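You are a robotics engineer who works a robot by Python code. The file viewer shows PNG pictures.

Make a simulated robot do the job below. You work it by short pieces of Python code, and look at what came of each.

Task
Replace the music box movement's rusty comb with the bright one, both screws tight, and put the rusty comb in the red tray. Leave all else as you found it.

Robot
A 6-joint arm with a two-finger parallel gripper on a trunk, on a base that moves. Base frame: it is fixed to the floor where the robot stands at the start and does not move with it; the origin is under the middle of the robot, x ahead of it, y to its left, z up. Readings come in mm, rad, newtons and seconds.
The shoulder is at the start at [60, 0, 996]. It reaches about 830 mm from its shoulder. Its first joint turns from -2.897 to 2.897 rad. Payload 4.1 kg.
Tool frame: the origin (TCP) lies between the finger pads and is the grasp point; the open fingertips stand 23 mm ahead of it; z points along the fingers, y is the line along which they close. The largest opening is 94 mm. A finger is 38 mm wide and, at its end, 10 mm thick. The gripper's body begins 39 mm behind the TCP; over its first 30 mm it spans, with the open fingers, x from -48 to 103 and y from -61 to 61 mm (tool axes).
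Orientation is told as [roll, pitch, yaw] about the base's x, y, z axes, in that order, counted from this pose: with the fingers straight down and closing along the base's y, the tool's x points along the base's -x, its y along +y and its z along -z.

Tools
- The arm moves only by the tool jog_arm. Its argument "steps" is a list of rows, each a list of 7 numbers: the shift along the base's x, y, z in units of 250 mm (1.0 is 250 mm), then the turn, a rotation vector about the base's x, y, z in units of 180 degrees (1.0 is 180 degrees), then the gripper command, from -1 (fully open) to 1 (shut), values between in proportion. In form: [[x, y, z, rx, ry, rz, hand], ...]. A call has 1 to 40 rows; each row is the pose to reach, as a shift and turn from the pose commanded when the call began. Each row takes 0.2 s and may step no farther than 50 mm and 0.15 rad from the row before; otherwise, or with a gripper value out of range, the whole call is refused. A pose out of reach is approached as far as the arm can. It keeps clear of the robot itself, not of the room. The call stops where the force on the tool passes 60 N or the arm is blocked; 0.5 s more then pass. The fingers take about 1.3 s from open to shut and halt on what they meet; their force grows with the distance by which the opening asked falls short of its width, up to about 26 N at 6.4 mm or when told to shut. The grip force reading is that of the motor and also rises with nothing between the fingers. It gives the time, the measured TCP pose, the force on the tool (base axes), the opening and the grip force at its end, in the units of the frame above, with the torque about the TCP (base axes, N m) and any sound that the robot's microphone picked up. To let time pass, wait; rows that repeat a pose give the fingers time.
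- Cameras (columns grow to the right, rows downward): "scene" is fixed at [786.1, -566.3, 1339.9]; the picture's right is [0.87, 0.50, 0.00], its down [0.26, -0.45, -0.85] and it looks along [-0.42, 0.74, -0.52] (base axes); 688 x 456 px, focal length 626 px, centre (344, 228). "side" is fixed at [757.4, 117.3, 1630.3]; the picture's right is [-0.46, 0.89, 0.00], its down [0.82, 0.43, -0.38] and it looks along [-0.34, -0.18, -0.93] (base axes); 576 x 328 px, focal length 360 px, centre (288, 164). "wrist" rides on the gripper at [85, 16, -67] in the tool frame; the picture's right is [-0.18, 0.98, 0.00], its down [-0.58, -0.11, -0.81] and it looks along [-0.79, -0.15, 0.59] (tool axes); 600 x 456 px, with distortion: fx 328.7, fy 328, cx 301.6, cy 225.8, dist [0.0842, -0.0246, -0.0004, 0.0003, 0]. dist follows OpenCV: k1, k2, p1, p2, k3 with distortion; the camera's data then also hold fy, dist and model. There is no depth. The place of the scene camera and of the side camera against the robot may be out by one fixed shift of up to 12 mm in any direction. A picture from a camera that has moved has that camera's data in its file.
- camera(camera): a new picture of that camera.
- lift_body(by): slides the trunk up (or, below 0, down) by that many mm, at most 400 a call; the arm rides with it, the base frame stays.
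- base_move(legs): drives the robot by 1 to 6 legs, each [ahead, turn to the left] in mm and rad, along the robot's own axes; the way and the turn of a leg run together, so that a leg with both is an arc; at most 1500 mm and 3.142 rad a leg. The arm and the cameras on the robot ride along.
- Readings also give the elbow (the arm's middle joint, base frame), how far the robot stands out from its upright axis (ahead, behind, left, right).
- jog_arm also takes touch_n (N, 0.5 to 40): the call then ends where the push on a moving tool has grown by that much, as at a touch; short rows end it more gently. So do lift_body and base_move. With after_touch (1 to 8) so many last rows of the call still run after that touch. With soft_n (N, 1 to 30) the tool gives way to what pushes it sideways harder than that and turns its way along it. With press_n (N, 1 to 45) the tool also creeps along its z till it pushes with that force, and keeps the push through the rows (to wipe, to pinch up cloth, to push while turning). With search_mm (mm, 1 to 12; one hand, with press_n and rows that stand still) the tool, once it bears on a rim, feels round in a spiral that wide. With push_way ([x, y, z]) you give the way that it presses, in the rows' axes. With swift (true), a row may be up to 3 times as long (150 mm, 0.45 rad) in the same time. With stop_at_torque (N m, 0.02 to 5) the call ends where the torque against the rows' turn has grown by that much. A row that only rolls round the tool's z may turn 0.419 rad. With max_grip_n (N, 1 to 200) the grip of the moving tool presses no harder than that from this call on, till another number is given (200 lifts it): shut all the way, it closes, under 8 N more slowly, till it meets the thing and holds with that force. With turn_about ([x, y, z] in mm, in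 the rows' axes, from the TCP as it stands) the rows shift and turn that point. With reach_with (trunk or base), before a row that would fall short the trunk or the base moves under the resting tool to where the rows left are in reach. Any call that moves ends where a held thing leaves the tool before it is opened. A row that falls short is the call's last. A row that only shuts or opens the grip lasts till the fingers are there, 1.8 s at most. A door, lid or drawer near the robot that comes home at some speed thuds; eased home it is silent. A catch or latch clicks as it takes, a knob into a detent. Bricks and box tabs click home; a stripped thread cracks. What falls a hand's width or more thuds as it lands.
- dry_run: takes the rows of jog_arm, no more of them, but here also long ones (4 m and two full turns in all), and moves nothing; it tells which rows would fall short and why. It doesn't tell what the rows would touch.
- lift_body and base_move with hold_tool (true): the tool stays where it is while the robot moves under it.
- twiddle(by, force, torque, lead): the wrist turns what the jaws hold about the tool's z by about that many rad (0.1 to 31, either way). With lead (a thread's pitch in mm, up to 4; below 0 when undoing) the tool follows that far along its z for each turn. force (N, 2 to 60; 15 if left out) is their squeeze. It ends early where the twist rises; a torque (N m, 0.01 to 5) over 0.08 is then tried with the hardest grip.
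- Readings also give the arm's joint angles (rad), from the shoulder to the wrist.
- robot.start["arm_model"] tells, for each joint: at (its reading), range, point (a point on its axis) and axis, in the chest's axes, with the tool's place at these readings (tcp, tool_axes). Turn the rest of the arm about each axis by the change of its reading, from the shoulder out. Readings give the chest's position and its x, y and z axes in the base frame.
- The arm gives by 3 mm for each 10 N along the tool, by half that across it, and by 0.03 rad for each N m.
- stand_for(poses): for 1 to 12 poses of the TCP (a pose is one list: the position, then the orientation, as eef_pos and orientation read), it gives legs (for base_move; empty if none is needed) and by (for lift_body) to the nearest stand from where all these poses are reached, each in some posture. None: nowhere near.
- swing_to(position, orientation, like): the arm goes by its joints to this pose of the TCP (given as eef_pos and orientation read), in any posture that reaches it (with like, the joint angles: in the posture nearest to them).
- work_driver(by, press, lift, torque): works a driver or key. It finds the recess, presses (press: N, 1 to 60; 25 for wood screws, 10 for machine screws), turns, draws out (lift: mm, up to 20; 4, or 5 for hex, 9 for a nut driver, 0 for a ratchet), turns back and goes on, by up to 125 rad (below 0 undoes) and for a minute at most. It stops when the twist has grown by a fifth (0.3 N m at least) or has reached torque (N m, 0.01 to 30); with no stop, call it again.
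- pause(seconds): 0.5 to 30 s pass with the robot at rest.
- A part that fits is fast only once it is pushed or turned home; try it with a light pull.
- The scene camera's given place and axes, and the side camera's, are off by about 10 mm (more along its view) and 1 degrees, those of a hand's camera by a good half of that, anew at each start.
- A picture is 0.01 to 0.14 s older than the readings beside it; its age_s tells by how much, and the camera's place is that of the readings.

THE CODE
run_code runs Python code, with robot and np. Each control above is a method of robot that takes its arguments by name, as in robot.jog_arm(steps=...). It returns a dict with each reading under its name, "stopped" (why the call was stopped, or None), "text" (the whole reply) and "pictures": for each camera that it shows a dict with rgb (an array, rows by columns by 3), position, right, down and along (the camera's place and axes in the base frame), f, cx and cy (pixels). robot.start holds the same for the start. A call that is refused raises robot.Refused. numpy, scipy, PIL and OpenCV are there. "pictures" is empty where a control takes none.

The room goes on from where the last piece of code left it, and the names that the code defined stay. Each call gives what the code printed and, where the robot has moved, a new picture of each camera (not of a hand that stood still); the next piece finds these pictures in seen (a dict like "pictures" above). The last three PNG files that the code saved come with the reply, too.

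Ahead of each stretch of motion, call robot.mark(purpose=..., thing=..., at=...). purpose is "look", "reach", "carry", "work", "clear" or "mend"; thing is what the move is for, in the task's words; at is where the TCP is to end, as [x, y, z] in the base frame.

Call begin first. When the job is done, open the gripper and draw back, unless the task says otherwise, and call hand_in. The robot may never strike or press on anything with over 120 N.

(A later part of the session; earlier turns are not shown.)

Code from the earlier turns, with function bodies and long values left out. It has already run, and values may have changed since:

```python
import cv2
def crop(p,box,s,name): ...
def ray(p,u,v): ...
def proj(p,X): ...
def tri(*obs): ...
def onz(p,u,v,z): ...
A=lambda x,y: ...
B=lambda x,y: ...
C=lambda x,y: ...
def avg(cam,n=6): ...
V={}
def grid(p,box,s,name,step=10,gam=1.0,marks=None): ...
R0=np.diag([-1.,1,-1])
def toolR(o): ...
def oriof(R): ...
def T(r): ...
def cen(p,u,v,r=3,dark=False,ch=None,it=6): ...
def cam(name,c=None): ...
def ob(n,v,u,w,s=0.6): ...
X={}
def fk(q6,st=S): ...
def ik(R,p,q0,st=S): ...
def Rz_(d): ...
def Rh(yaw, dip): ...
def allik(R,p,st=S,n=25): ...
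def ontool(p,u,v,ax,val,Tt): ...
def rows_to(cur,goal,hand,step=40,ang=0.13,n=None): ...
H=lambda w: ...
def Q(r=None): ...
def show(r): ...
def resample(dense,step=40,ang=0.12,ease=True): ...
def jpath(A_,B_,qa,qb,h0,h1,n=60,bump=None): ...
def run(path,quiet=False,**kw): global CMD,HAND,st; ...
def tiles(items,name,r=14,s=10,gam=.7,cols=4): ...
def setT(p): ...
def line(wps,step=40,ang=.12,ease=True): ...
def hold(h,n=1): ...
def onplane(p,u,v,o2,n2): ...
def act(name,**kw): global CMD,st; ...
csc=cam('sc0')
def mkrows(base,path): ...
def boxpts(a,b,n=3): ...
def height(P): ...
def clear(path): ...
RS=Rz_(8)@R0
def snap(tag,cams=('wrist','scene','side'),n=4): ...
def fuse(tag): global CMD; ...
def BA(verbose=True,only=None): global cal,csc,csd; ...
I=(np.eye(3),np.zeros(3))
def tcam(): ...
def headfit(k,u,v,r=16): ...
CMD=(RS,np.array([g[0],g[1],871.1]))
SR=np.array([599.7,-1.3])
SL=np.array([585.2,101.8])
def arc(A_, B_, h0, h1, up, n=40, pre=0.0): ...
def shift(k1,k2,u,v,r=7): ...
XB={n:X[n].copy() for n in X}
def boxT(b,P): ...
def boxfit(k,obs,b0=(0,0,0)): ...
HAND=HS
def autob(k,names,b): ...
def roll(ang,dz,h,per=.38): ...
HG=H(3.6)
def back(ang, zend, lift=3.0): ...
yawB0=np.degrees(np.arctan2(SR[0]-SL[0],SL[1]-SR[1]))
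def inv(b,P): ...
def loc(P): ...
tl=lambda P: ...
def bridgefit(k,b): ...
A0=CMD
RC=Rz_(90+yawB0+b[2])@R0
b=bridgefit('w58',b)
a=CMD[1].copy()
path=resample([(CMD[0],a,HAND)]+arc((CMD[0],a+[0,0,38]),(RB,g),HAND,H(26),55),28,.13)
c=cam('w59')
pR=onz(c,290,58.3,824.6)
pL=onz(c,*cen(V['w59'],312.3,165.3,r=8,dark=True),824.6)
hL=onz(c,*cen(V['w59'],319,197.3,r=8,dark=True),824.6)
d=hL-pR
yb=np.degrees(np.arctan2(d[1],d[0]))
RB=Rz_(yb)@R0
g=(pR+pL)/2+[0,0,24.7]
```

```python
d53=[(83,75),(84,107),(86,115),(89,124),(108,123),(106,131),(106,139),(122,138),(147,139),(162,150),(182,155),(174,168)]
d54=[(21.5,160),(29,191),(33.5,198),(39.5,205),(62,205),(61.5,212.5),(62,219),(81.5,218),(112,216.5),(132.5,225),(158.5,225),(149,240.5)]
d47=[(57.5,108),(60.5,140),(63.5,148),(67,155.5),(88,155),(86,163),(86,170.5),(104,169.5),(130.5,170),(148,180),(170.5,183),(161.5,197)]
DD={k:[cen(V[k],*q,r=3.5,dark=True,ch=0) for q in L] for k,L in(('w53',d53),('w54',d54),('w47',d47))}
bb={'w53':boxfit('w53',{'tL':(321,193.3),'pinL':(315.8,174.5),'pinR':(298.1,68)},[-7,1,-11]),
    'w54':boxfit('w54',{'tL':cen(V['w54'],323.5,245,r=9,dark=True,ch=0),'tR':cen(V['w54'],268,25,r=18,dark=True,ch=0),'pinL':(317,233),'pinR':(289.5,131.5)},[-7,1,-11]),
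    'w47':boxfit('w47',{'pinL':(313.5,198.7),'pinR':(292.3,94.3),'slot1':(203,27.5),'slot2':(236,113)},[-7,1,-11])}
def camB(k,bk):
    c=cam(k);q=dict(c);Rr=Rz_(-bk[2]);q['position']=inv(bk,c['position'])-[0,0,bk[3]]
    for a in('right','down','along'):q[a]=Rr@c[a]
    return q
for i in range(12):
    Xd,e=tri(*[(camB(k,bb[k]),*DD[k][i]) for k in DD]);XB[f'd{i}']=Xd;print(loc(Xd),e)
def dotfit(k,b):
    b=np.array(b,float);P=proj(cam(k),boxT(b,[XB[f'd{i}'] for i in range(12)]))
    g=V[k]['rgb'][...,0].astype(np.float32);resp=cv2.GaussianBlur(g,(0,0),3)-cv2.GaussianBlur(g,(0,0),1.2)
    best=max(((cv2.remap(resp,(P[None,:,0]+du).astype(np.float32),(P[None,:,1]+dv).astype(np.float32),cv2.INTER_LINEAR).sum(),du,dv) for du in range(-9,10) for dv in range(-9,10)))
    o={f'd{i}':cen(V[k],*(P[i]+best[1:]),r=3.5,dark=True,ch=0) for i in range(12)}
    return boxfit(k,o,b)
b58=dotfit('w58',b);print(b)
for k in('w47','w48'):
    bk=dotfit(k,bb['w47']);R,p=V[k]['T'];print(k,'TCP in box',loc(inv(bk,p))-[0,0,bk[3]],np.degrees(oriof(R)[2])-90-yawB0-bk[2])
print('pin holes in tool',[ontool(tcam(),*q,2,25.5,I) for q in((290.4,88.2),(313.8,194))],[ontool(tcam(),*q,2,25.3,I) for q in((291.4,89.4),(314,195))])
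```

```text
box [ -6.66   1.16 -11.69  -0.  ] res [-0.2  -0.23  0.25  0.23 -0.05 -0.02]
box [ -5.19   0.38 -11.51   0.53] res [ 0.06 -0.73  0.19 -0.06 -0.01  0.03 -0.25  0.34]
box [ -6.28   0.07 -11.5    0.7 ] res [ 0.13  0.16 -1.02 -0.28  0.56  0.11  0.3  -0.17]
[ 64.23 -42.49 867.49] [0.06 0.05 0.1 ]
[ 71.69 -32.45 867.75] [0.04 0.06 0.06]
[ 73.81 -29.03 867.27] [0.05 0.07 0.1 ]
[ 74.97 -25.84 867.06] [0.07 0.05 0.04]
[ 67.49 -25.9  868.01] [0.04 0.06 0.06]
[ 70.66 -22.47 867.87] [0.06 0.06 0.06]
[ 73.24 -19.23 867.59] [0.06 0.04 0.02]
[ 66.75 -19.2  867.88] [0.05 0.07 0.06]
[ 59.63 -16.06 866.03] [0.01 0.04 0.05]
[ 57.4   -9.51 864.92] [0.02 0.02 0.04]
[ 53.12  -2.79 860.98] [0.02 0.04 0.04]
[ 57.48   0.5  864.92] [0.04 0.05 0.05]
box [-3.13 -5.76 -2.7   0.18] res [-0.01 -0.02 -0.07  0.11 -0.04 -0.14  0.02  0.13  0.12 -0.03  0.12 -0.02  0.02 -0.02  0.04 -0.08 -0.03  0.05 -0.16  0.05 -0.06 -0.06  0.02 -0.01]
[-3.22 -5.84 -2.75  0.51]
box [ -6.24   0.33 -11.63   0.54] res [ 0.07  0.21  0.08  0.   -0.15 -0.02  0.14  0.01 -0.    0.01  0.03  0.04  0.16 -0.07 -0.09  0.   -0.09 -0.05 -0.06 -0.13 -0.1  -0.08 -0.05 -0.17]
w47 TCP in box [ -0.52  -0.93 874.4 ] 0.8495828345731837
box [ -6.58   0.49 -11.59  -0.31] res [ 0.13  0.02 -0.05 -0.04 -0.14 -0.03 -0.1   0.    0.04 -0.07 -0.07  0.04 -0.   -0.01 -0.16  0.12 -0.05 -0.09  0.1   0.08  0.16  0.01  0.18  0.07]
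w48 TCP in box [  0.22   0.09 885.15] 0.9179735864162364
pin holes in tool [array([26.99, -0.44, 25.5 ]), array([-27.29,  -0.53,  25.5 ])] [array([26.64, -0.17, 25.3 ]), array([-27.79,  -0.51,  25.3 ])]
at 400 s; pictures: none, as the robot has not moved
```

```python
b=b58
def unloc(l): return np.array(l,float)@Rz_(yawB0).T+np.r_[(SR+SL)/2,0]
RC=Rz_(90+yawB0+b[2])@R0
g=boxT(b,unloc([-1.2,-.15,890]));fuse('61');a=CMD[1].copy()
path=resample([(CMD[0],a,1)]+arc((CMD[0],a+[-8,0,45]),(RC,g+[-3,0,18]),1,1,32)+[(RC,g,1)],22,.1)
print(np.array([p for _,p,_ in path]))
r=run(path);snap('62')
def rel(k):
    global b
    b=dotfit(k,b);R,p=V[k]['T'];print(k,'TCP in box',loc(inv(b,p))-[0,0,b[3]],'yaw',np.degrees(oriof(R)[2])-90-yawB0-b[2],'tilt',oriof(R)[:2]*1000)
rel('w62')
grid(V['sc62'],(400,230,540,360),7,'b.png',10,.7)
```

```text
[[667.32 297.92 872.77]
 [663.55 297.92 893.98]
 [660.05 293.94 913.89]
 [654.52 274.93 922.04]
 [648.63 254.64 926.24]
 [642.66 234.11 928.88]
 [636.67 213.48 930.57]
 [630.66 192.81 931.53]
 [624.65 172.12 931.88]
 [618.64 151.43 931.65]
 [612.63 130.75 930.81]
 [606.64 110.11 929.29]
 [600.66  89.56 926.82]
 [594.75  69.22 922.92]
 [589.14  49.89 915.52]
 [589.51  44.51 896.38]
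 [590.58  44.51 890.  ]]
{'stopped': None, 'time_s': 403.7, 'eef_pos': [588.9, 45.3, 890.2], 'orientation': [0.0, 0.002, 1.671], 'ft_force': [-0.2, -0.3, -3.3], 'moment': [0.05, 0.01, 0.01], 'grip_width': 13.4, 'finger_force': 25.8, 'joint angles': [-0.11, 0.316, 0.0, 2.063, -0.002, 0.771, -1.557]}
  >> joints allow a turn about the tool's z of: [4.538, -1.396]
w62 pose [588.68  45.47 890.31] cmd [590.58  44.51 890.  ] rot err mrad [-2.57  0.71  7.59]
box [-4.49 -4.29 -2.78 -0.41] res [-0.01 -0.19 -0.09 -0.04 -0.08  0.03 -0.08 -0.07  0.05 -0.1  -0.01  0.04 -0.04  0.11 -0.01  0.16  0.09  0.05  0.12 -0.04 -0.07  0.22  0.16  0.03]
w62 TCP in box [ -1.86  -0.62 890.72] yaw 0.5156032127780636 tilt [0.95 2.49]
at 404 s; pictures: scene, wrist, side, b.png
```

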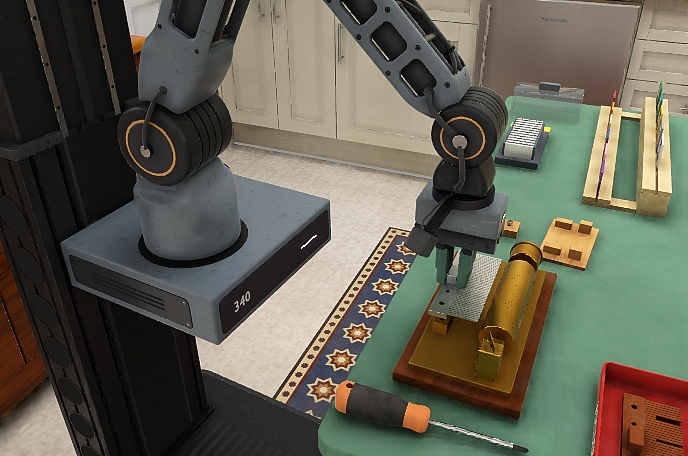

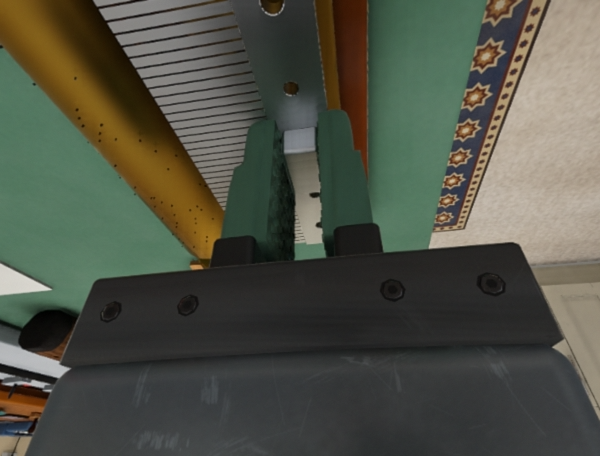

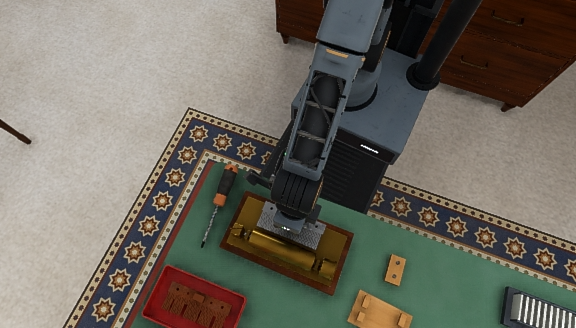

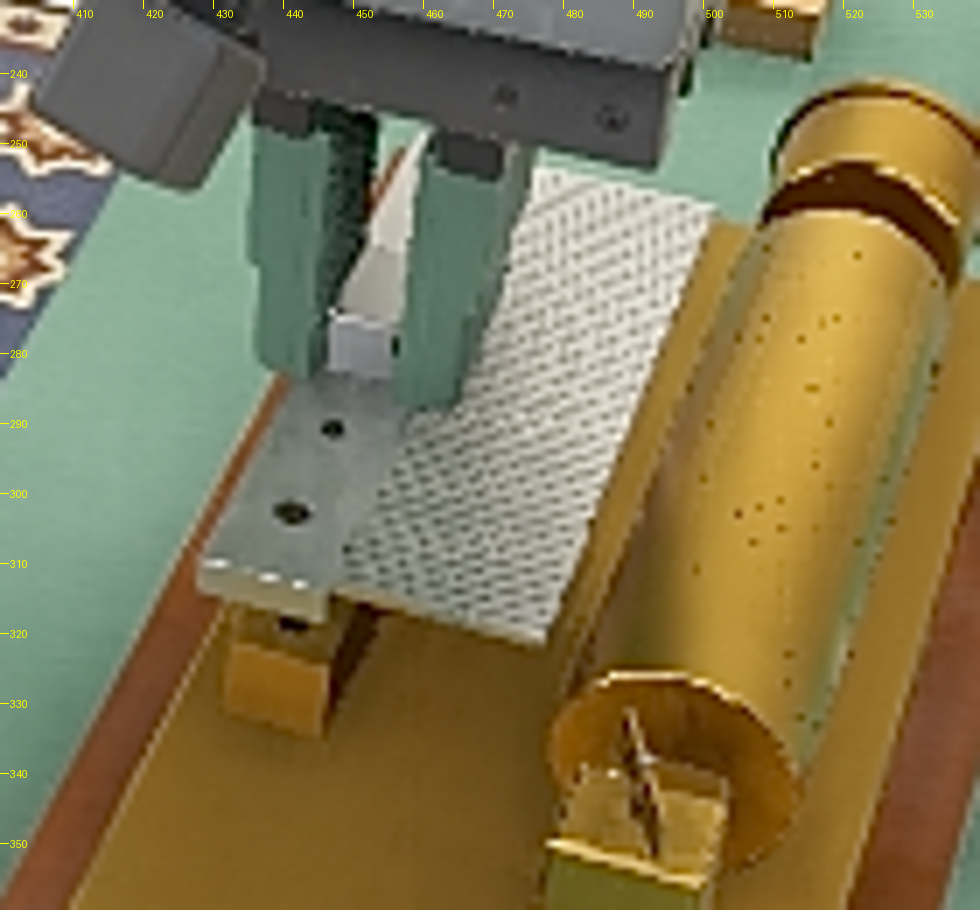

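```python
fuse('62');RC=Rz_(90+yawB0+b[2]+.1)@R0
g=boxT(b,unloc([-.55,-.15,885.4]))+[0,0,b[3]]
r=run(line([(RC,g,1)],step=3,ease=False));snap('63',('wrist',));rel('w63')
```

```text
{'stopped': None, 'time_s': 404.3, 'eef_pos': [592.3, 45.7, 885.6], 'orientation': [-0.001, 0.004, 1.661], 'ft_force': [0.2, 0.1, -2.4], 'moment': [0.02, 0.03, -0.01], 'grip_width': 13.4, 'finger_force': 26.2, 'joint angles': [-0.112, 0.332, 0.0, 2.059, -0.002, 0.757, -1.545]}
  >> joints allow a turn about the tool's z of: [4.538, -1.396]
w63 pose [591.69  46.17 885.85] cmd [589.94  46.06 884.99] rot err mrad [-3.04 -0.29 -1.68]
box [-2.92 -4.63 -2.64  0.08] res [ 0.04  0.01  0.07  0.   -0.12 -0.01  0.07  0.03  0.06 -0.02  0.02  0.05 -0.01  0.01 -0.15  0.07  0.03 -0.05  0.08 -0.02 -0.11 -0.02  0.03 -0.1 ]
w63 TCP in box [ -0.19   0.29 885.77] yaw -0.13583437655589625 tilt [-0.01  3.06]
at 404 s; pictures: scene, wrist, side
```

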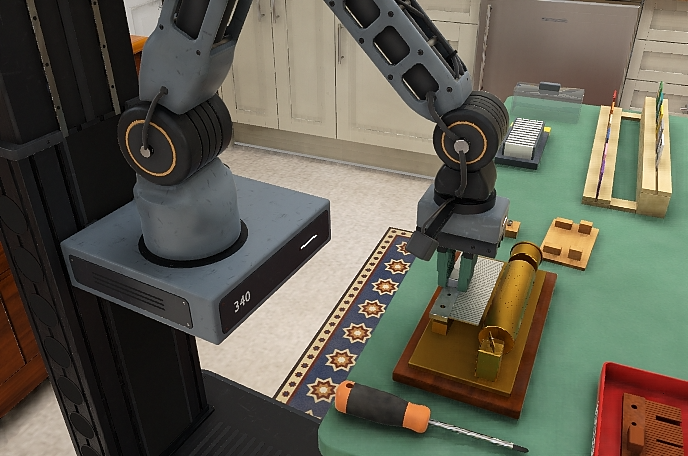

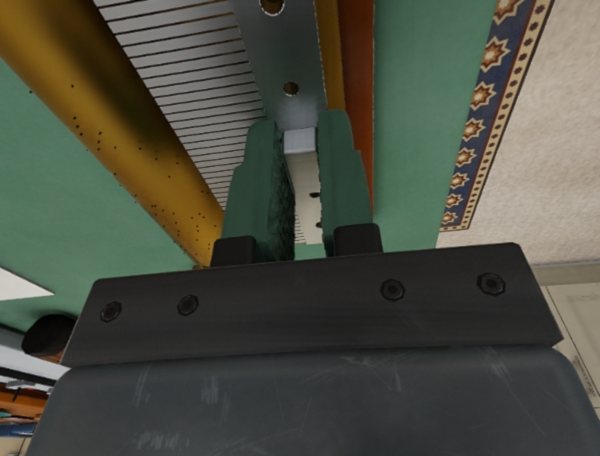

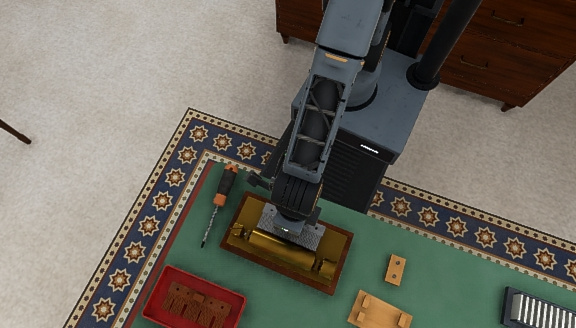

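```python
a=CMD[1]+[-.25,-.35,0]
r=run([(CMD[0],a+[0,0,-z],1) for z in np.linspace(.8,14,11)],touch_n=6);snap('64');rel('w64')
grid(V['w64'],(0,0,600,280),2.5,'a.png',20,.7)
```

```text
{'stopped': "stopped in row 11: the force on the tool changed by as much as was asked; the commanded pose now lies on the row's line, as far along as the tool got", 'time_s': 407.3, 'eef_pos': [591.6, 45.3, 874.0], 'orientation': [-0.002, -0.001, 1.66], 'ft_force': [-1.0, 1.5, -2.0], 'moment': [0.0, 0.04, 0.03], 'grip_width': 13.4, 'finger_force': 26.2, 'joint angles': [-0.11, 0.358, 0.0, 2.066, 0.005, 0.724, -1.553]}
  >> joints allow a turn about the tool's z of: [4.538, -1.396] | stopped in row 11: the force on the tool changed by as much as was asked; the commanded pose now lies on the row's line, as far along as the tool got
w64 pose [591.39  46.   873.69] cmd [591.6  45.3 874. ] rot err mrad [ 0.96 -0.09  0.84]
box [-3.48 -4.73 -2.74 -0.04] res [-0.03 -0.04  0.04 -0.01 -0.05  0.    0.04 -0.    0.14 -0.16  0.08  0.05 -0.1   0.04 -0.06  0.06 -0.09  0.1  -0.04  0.01  0.   -0.    0.08 -0.03]
w64 TCP in box [ -0.02   0.19 873.73] yaw -0.11135508810588446 tilt [-2.18 -1.95]
at 407 s; pictures: scene, wrist, side, a.png
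```

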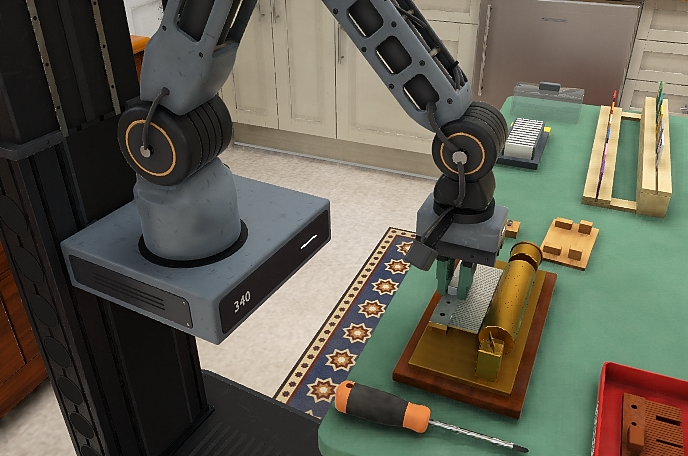

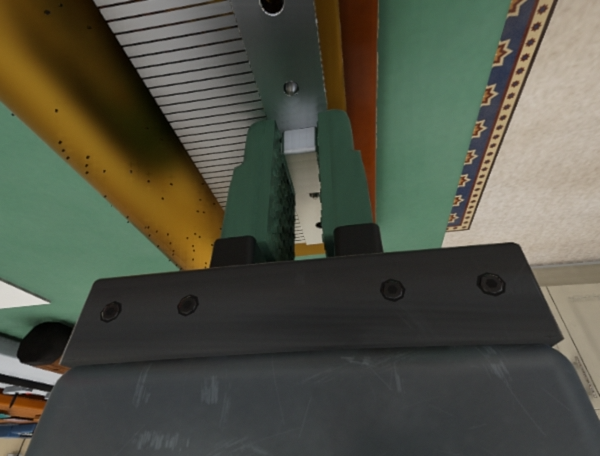

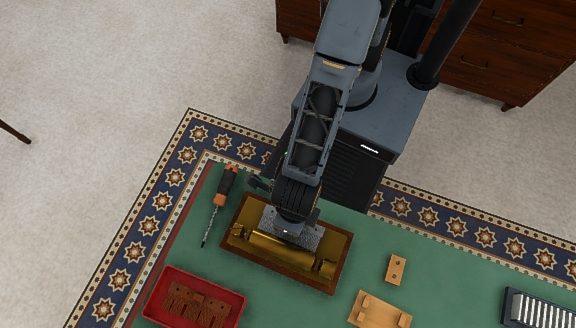

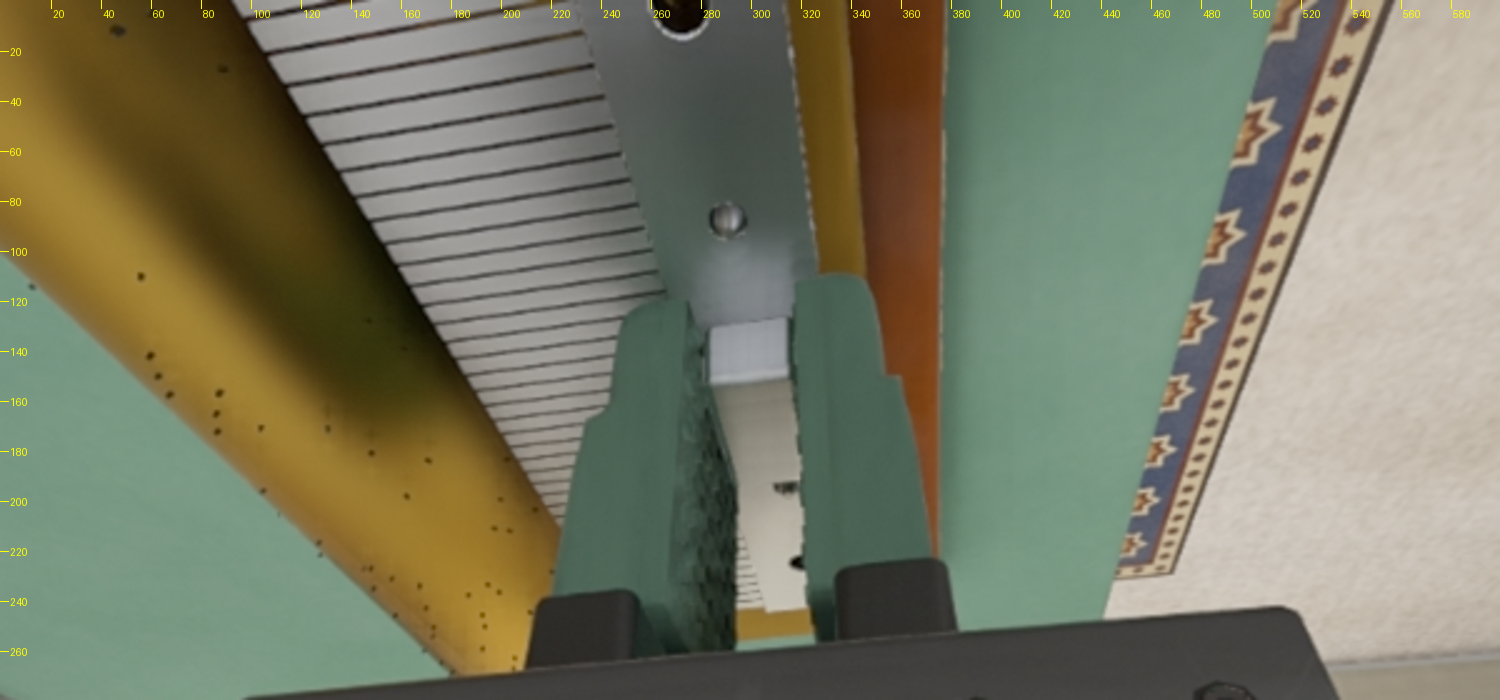

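```python
fuse('64')
robot.mark(purpose='clear',thing='bright comb',at=list(CMD[1]+[0,0,25]))
r=run(hold(H(24)));snap('65',('wrist','scene'))
print([shift('w64','w65',*q,r=10) for q in[(124,45),(150,92),(240,40),(86,163)]])
tiles([('w59',494,66),('w59',588,43),('w59',445.5,102),('w59',452,28),('w39',261,97),('w39',340,86),('w38',86,216),('w38',127,231)],'a.png',r=20,s=7)
grid(V['sc58'],(472,205,525,242),20,'b.png',5,.8,proj(csc,[X['hole1']+[0,0,8],X['hole2']+[0,0,8]]))
c=cam('w59');print(proj(c,[X['hole2']+[0,0,8],X['hole1']+[0,0,8],X['hole2'],X['hole1']]))
```

```text
{'stopped': None, 'time_s': 408.1, 'eef_pos': [590.5, 44.8, 873.2], 'orientation': [-0.004, -0.001, 1.66], 'ft_force': [-0.8, -0.3, -0.3], 'moment': [-0.03, 0.02, -0.02], 'grip_width': 23.6, 'finger_force': 0.2, 'joint angles': [-0.108, 0.356, 0.0, 2.07, 0.005, 0.721, -1.553]}
  >> mean force: [0.14, 0.96, -0.18] | joints allow a turn about the tool's z of: [4.538, -1.396]
w65 pose [590.93  44.97 872.6 ] cmd [591.39  46.   873.69] rot err mrad [-0.37 -1.1   0.83]
[array([-0.37,  4.53]), array([-0.49,  3.69]), array([nan, nan]), array([-0.23,  2.91])]
[[497.05  67.05]
 [591.96  42.46]
 [490.43  56.07]
 [581.33  31.67]]
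at 408 s; pictures: scene, wrist, side, a.png, b.png
```

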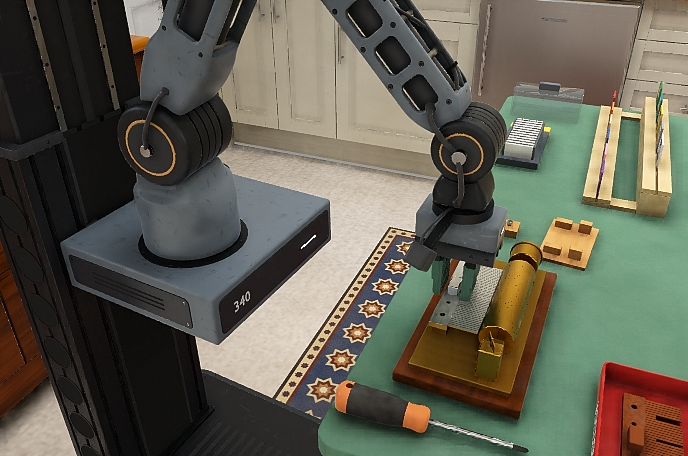

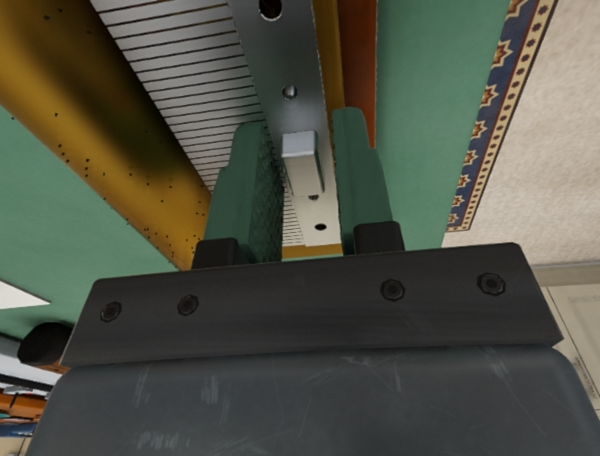

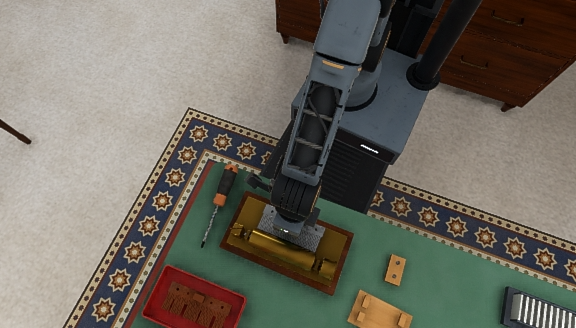

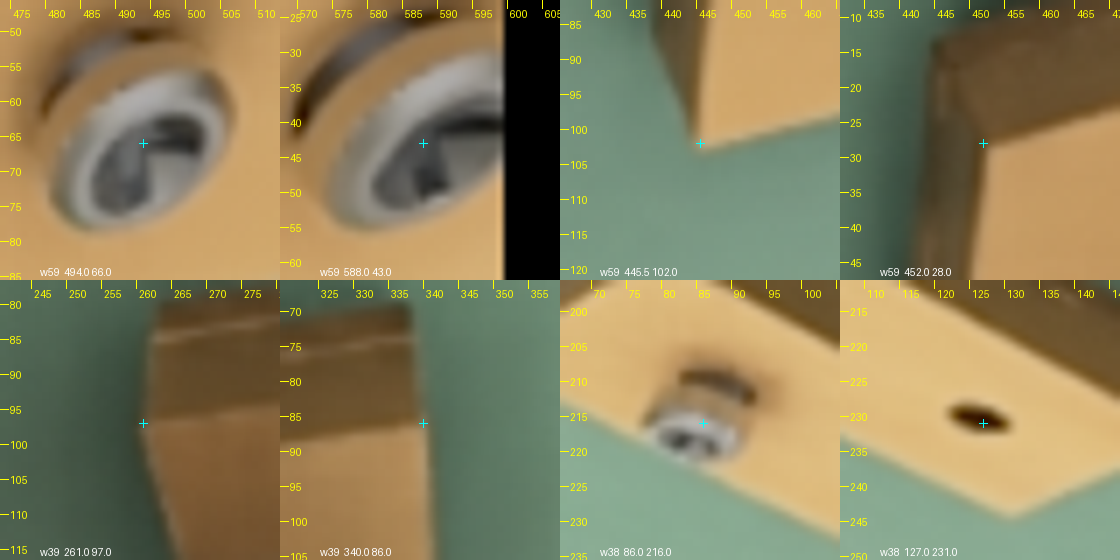

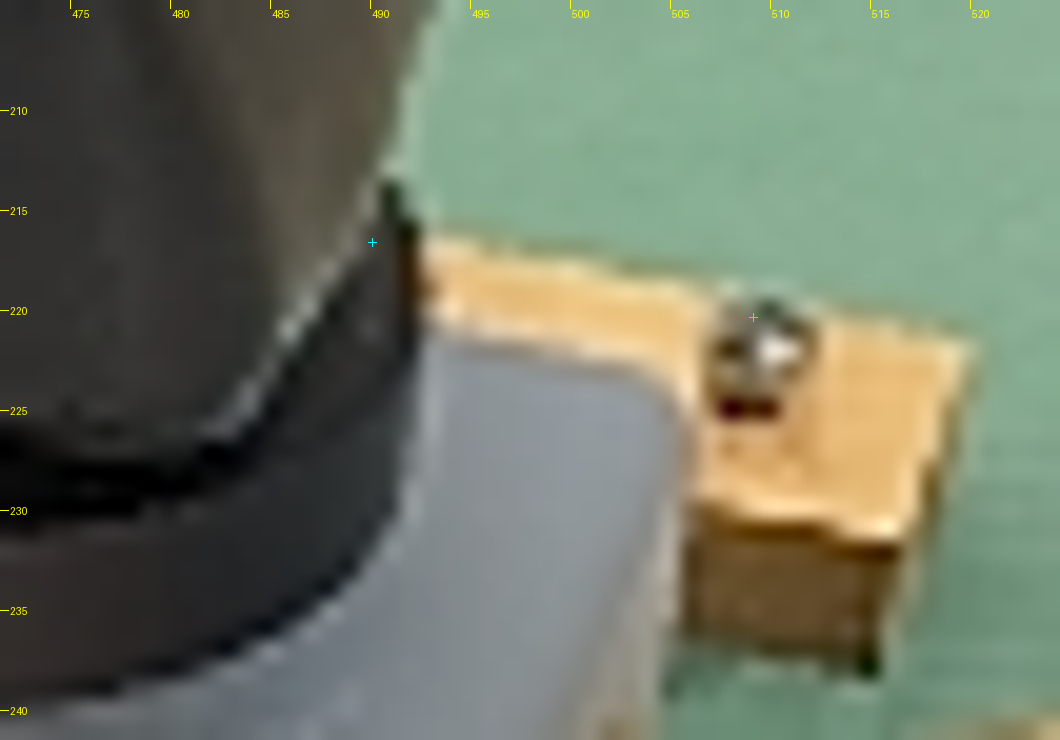

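```python
fuse('65');a=CMD[1].copy()
g=X['hole1']+[.3,0,40]
robot.mark(purpose='reach',thing='left comb screw in the block',at=[g[0],g[1],839.5])
path=resample([(CMD[0],a,HAND)]+arc((CMD[0],a+[0,0,20]),(RS,g),HAND,H(17),25),28,.13)
r=run(path);snap('66')
tiles([('w66',*proj(cam('w66'),X['hole1']+[0,0,8])[0]),('w66',*proj(cam('w66'),X['hole2']+[0,0,8])[0])],'a.png',r=24,s=12)
grid(V['sc66'],(400,230,540,360),7,'b.png',10,.8)
```

```text
{'stopped': None, 'time_s': 411.4, 'eef_pos': [563.2, 286.0, 853.0], 'orientation': [0.006, 0.005, 0.139], 'ft_force': [-0.6, -0.6, -0.2], 'moment': [0.01, 0.01, -0.01], 'grip_width': 17.6, 'finger_force': 0.1, 'joint angles': [-0.663, 0.567, 0.0, 1.796, 0.016, 0.787, 0.515]}
  >> joints allow a turn about the tool's z of: [2.443, -3.491]
w66 pose [563.79 286.38 853.2 ] cmd [562.49 286.23 852.67] rot err mrad [4.48 5.15 0.09]
at 411 s; pictures: scene, wrist, side, a.png, b.png
```

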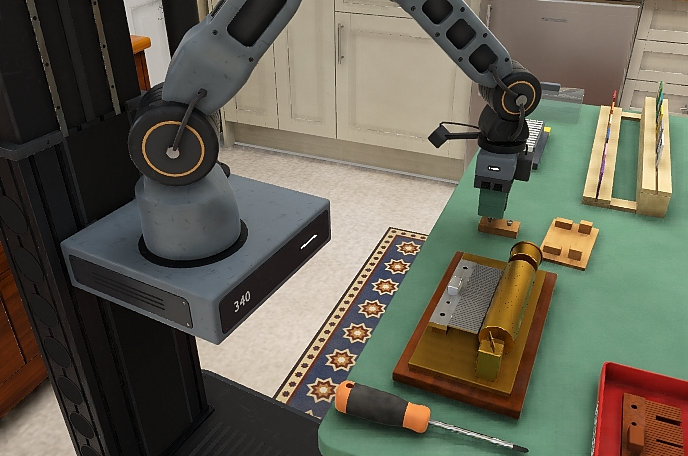

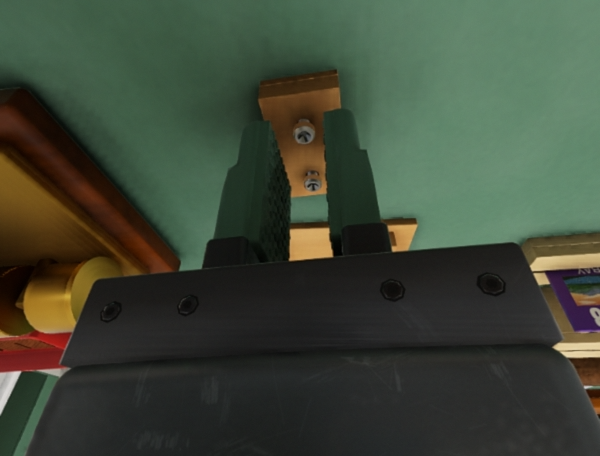

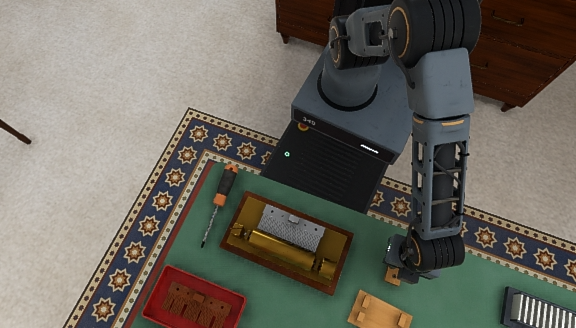

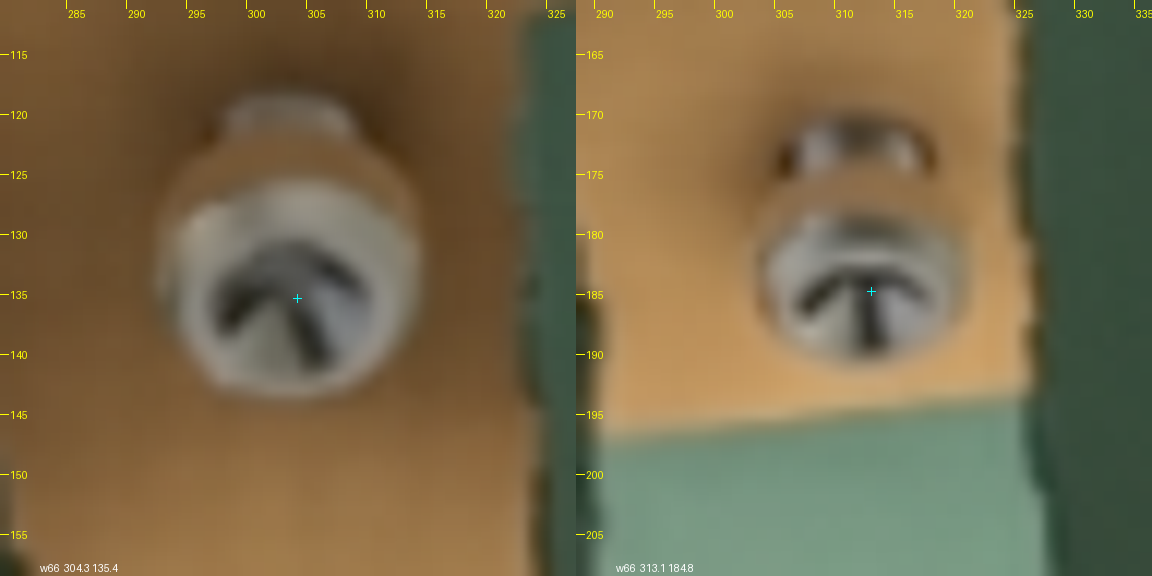

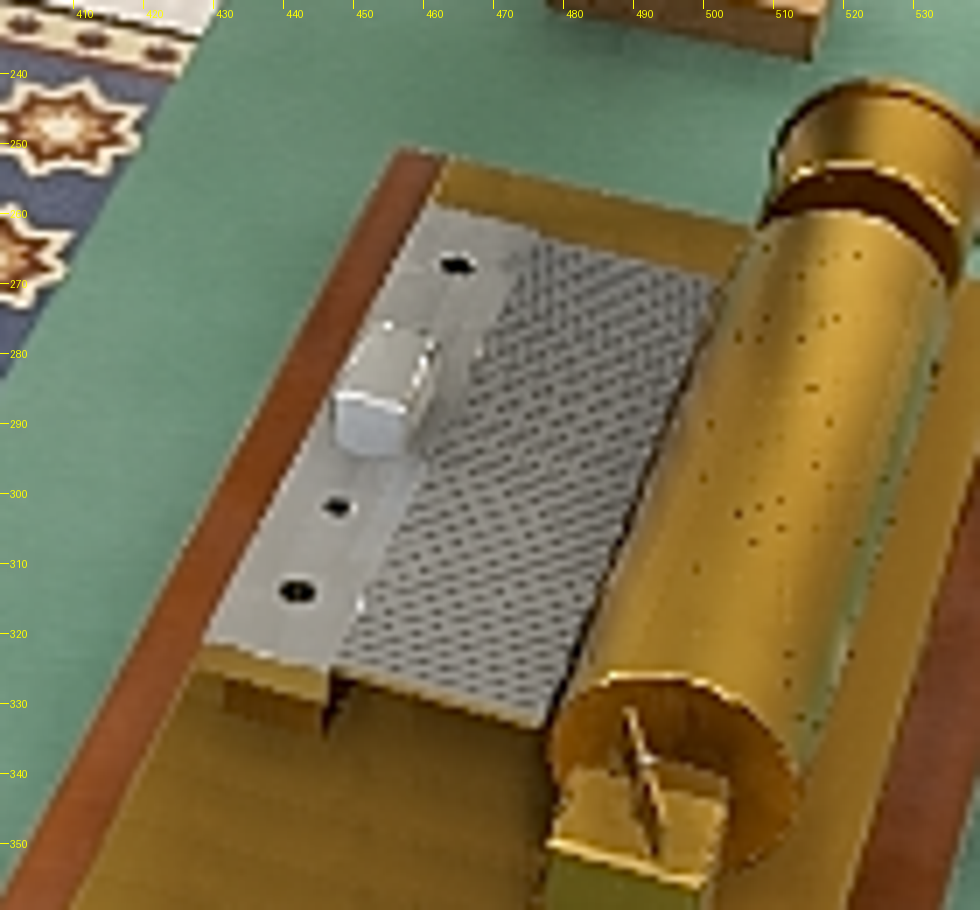

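```python
c=cam('w66');s1=onz(c,303.5,136.3,820.7);s2=onz(c,312.3,185.8,820.7);print(s1,s2);fuse('66')
g=np.r_[s1[:2],839.3]
r=run(line([(RS,g,HAND)],step=6));snap('67',('wrist',),2)
r=run(hold(HG));snap('68',('wrist',),2)
RL=Rz_(168)@R0
hl=boxT(b58,XB['hL']);gl=hl+[0,0,34.5+9]
robot.mark(purpose='carry',thing='left comb screw to the bright comb',at=list(hl+[0,0,26.5]))
r=run(line([(CMD[0],CMD[1]+[0,0,14],HG)],step=3,ease=False),touch_n=3);snap('69',('wrist','scene'),3)
if r['grip_width']>6 and not r['stopped']:
    r=run(resample(arc(CMD,(RL,gl),HG,HG,38),28,.13));snap('70')
    grid(V['w70'],(240,70,380,190),8,'b.png',10,.7,proj(cam('w70'),[hl]))
    grid(V['sc70'],(440,240,490,285),16,'c.png',5,.8)
tiles([(k,305,150) for k in('w67','w68','w69')]+[('sc69',490,217)],'a.png',r=25,s=7)
```

```text
[562.63 285.9  820.7 ] [592.54 289.21 820.7 ]
{'stopped': None, 'time_s': 412.7, 'eef_pos': [562.5, 285.8, 839.1], 'orientation': [-0.003, 0.0, 0.141], 'ft_force': [0.0, -0.3, 0.7], 'moment': [-0.02, -0.01, -0.02], 'grip_width': 17.6, 'finger_force': 0.0, 'joint angles': [-0.668, 0.592, 0.0, 1.805, 0.003, 0.752, 0.529]}
  >> joints allow a turn about the tool's z of: [2.443, -3.491]
w67 pose [562.44 286.86 839.12] cmd [562.63 285.9  839.3 ] rot err mrad [-3.57 -0.96  1.64]
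{'stopped': None, 'time_s': 414.1, 'eef_pos': [562.6, 285.7, 839.5], 'orientation': [-0.002, -0.004, 0.14], 'ft_force': [1.0, -0.3, 1.4], 'moment': [-0.03, 0.02, 0.0], 'grip_width': 8.2, 'finger_force': 19.2, 'joint angles': [-0.668, 0.592, 0.0, 1.805, 0.0, 0.75, 0.531]}
  >> mean force: [-0.01, 0.13, 0.34] | joints allow a turn about the tool's z of: [2.443, -3.491]
w68 pose [563.08 286.28 839.85] cmd [562.63 285.9  839.3 ] rot err mrad [-2.34 -4.99  0.93]
{'stopped': None, 'time_s': 415.6, 'eef_pos': [561.9, 285.1, 854.3], 'orientation': [-0.002, -0.004, 0.14], 'ft_force': [0.5, 0.0, 1.1], 'moment': [0.01, -0.02, -0.01], 'grip_width': 8.2, 'finger_force': 19.2, 'joint angles': [-0.668, 0.56, 0.0, 1.803, 0.002, 0.782, 0.529]}
  >> joints allow a turn about the tool's z of: [2.443, -3.491]
w69 pose [562.26 285.63 854.01] cmd [562.63 285.9  853.3 ] rot err mrad [-1.79 -3.88  0.58]
{'stopped': None, 'time_s': 420.7, 'eef_pos': [586.2, 96.9, 891.8], 'orientation': [-0.002, -0.007, 2.929], 'ft_force': [0.2, 0.0, 0.1], 'moment': [-0.04, -0.02, -0.04], 'grip_width': 8.2, 'finger_force': 19.2, 'joint angles': [-0.239, 0.33, 0.0, 2.035, 0.009, 0.789, -2.691]}
  >> joints allow a turn about the tool's z of: [5.585, -0.349]
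w70 pose [586.66  97.28 891.74] cmd [586.95  96.61 892.5 ] rot err mrad [ 3.28  6.16 -2.75]
at 421 s; pictures: scene, wrist, side, b.png, c.png, a.png
```

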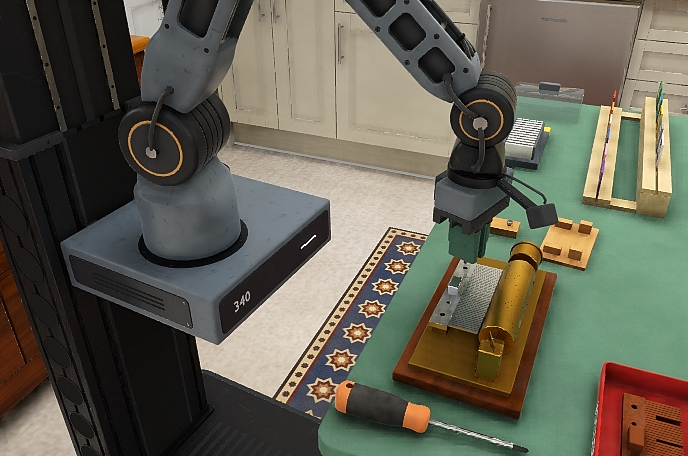

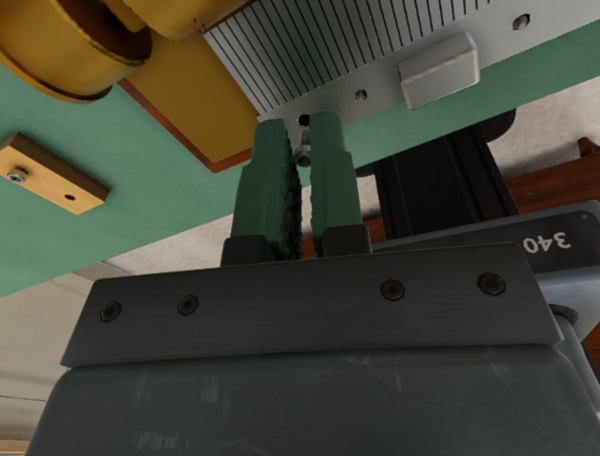

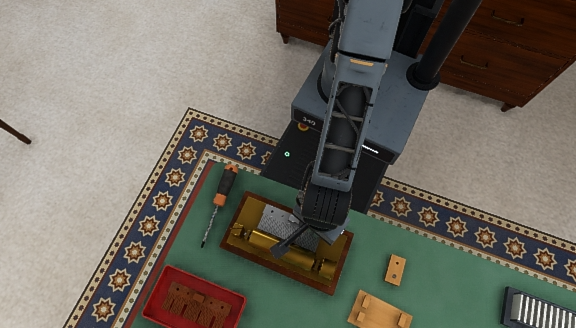

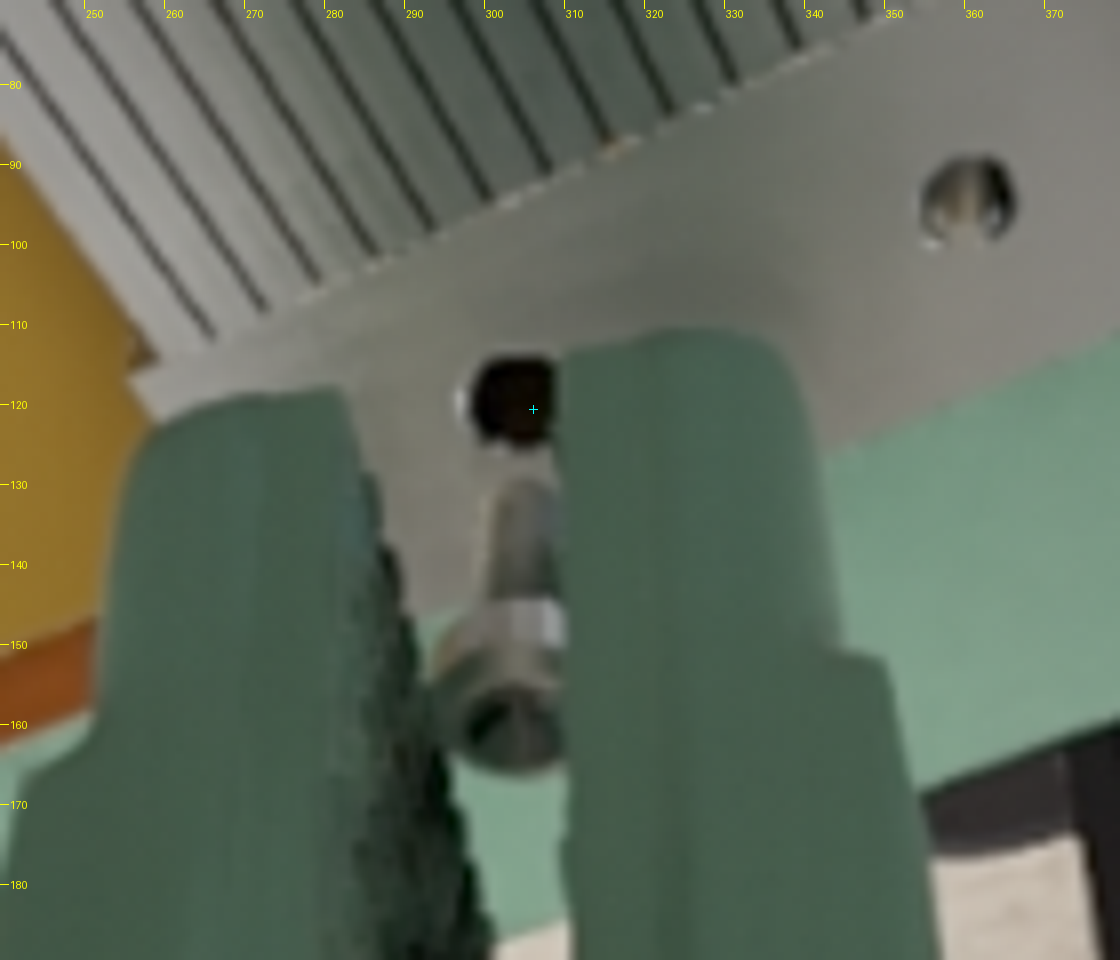

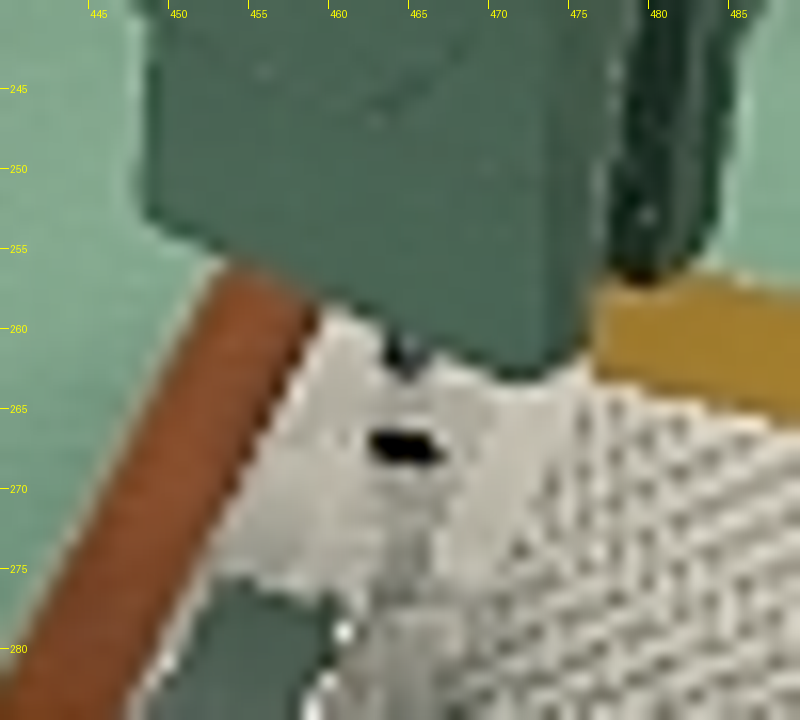

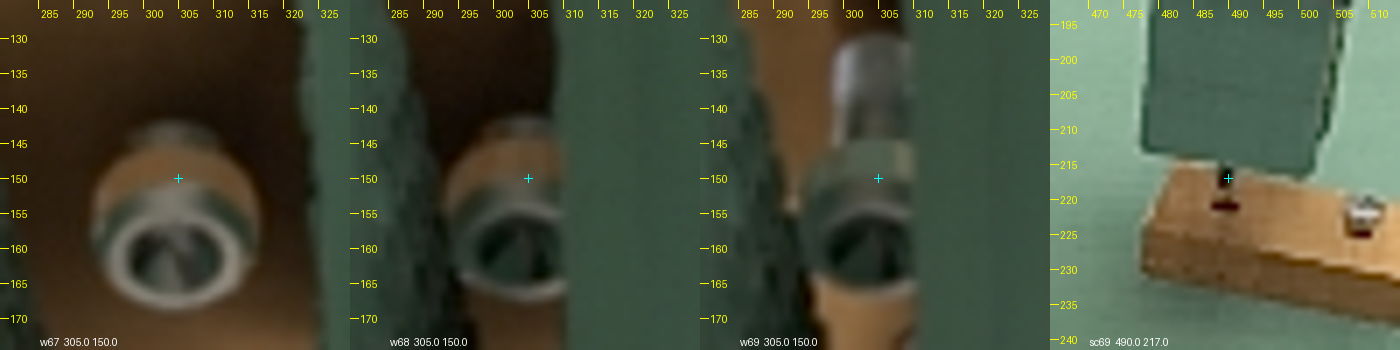

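```python
c=cam('w70');R,p=V['w70']['T']
t=tri((c,304.5,134),(csc,464.9,262.4));h=tri((c,304.6,119.7),(csc,464.7,267.4));print(t,h,R.T@(t[0]-p),h[0]-t[0])
t2=R@ontool(tcam(),304.5,134,2,34.7,I)+p;h2=onz(c,304.6,119.7,849);print(h2-t2)
d=((h[0]-t[0])+(h2-t2))/2;fuse('70')
r=run(line([(RL,CMD[1]+d+[0,0,2]+(R-RL)@[0,0,34.7],HG)],step=4,ease=False));snap('71',('wrist','scene'))
tiles([('w71',305,140),('sc71',464.7,267.4)],'a.png',r=20,s=14,gam=.7)
```

```text
(array([586.03,  97.81, 855.82]), array([0.09, 0.09])) (array([586.86,  97.37, 848.09]), array([0.17, 0.17])) [-0.48 -0.31 35.93] [ 0.82 -0.44 -7.72]
[ 0.84 -0.43 -8.04]
{'stopped': None, 'time_s': 421.9, 'eef_pos': [586.4, 95.5, 887.1], 'orientation': [0.001, 0.006, 2.934], 'ft_force': [0.1, -0.1, -0.2], 'moment': [0.0, -0.01, 0.0], 'grip_width': 8.2, 'finger_force': 19.0, 'joint angles': [-0.243, 0.335, 0.0, 2.046, -0.003, 0.763, -2.686]}
  >> joints allow a turn about the tool's z of: [5.585, -0.349]
w71 pose [586.15  96.31 887.48] cmd [587.28  96.96 885.86] rot err mrad [-2.52 -5.62  1.24]
at 422 s; pictures: scene, wrist, side, a.png
```

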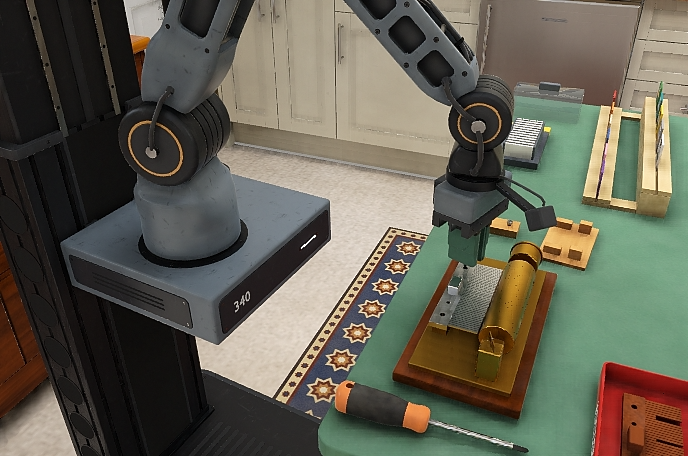

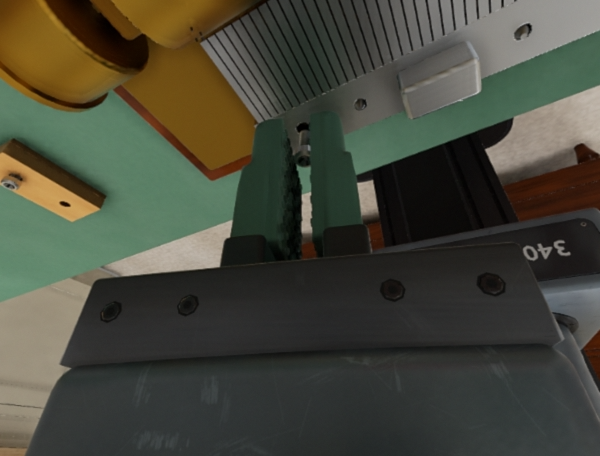

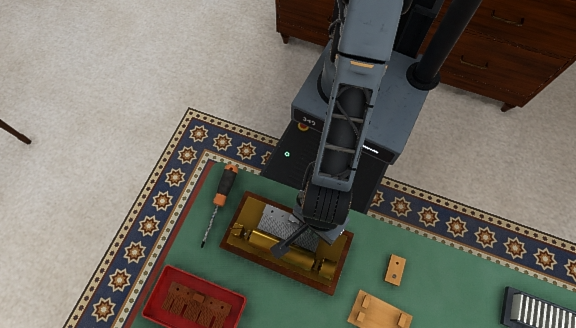

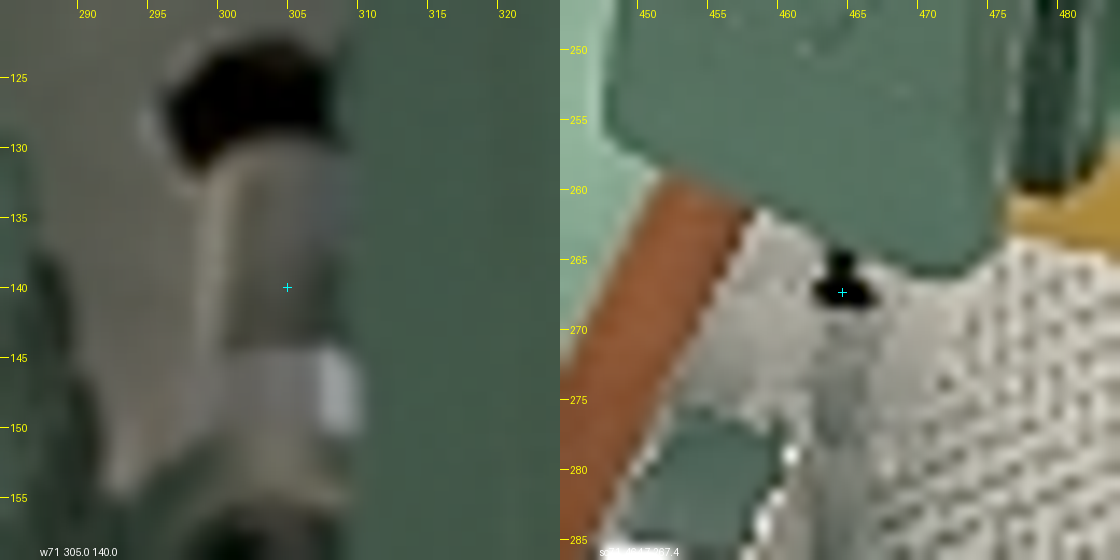

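```python
a=CMD[1]+RL@np.array([.1,-.65,0]);C0=(CMD[0],a)
r=run([(CMD[0],a+[0,0,-z],HG) for z in np.linspace(.8,12.5,12)],touch_n=2.5)
snap('72',('wrist',))
tiles([('w72',305,150),('w36',305,150)],'a.png',r=25,s=10,gam=.6)
```

```text
{'stopped': "stopped in row 11: the force on the tool changed by as much as was asked; the commanded pose now lies on the row's line, as far along as the tool got", 'time_s': 424.6, 'eef_pos': [586.1, 96.6, 877.4], 'orientation': [0.0, 0.005, 2.932], 'ft_force': [0.1, 1.4, 2.3], 'moment': [0.03, 0.02, 0.0], 'grip_width': 8.2, 'finger_force': 18.8, 'joint angles': [-0.243, 0.361, 0.0, 2.047, -0.002, 0.737, -2.686]}
  >> joints allow a turn about the tool's z of: [5.585, -0.349] | stopped in row 11: the force on the tool changed by as much as was asked; the commanded pose now lies on the row's line, as far along as the tool got
w72 pose [586.56  97.09 876.75] cmd [586.1  96.6 877.4] rot err mrad [-0.35  0.87  0.55]
at 425 s; pictures: scene, wrist, side, a.png
```

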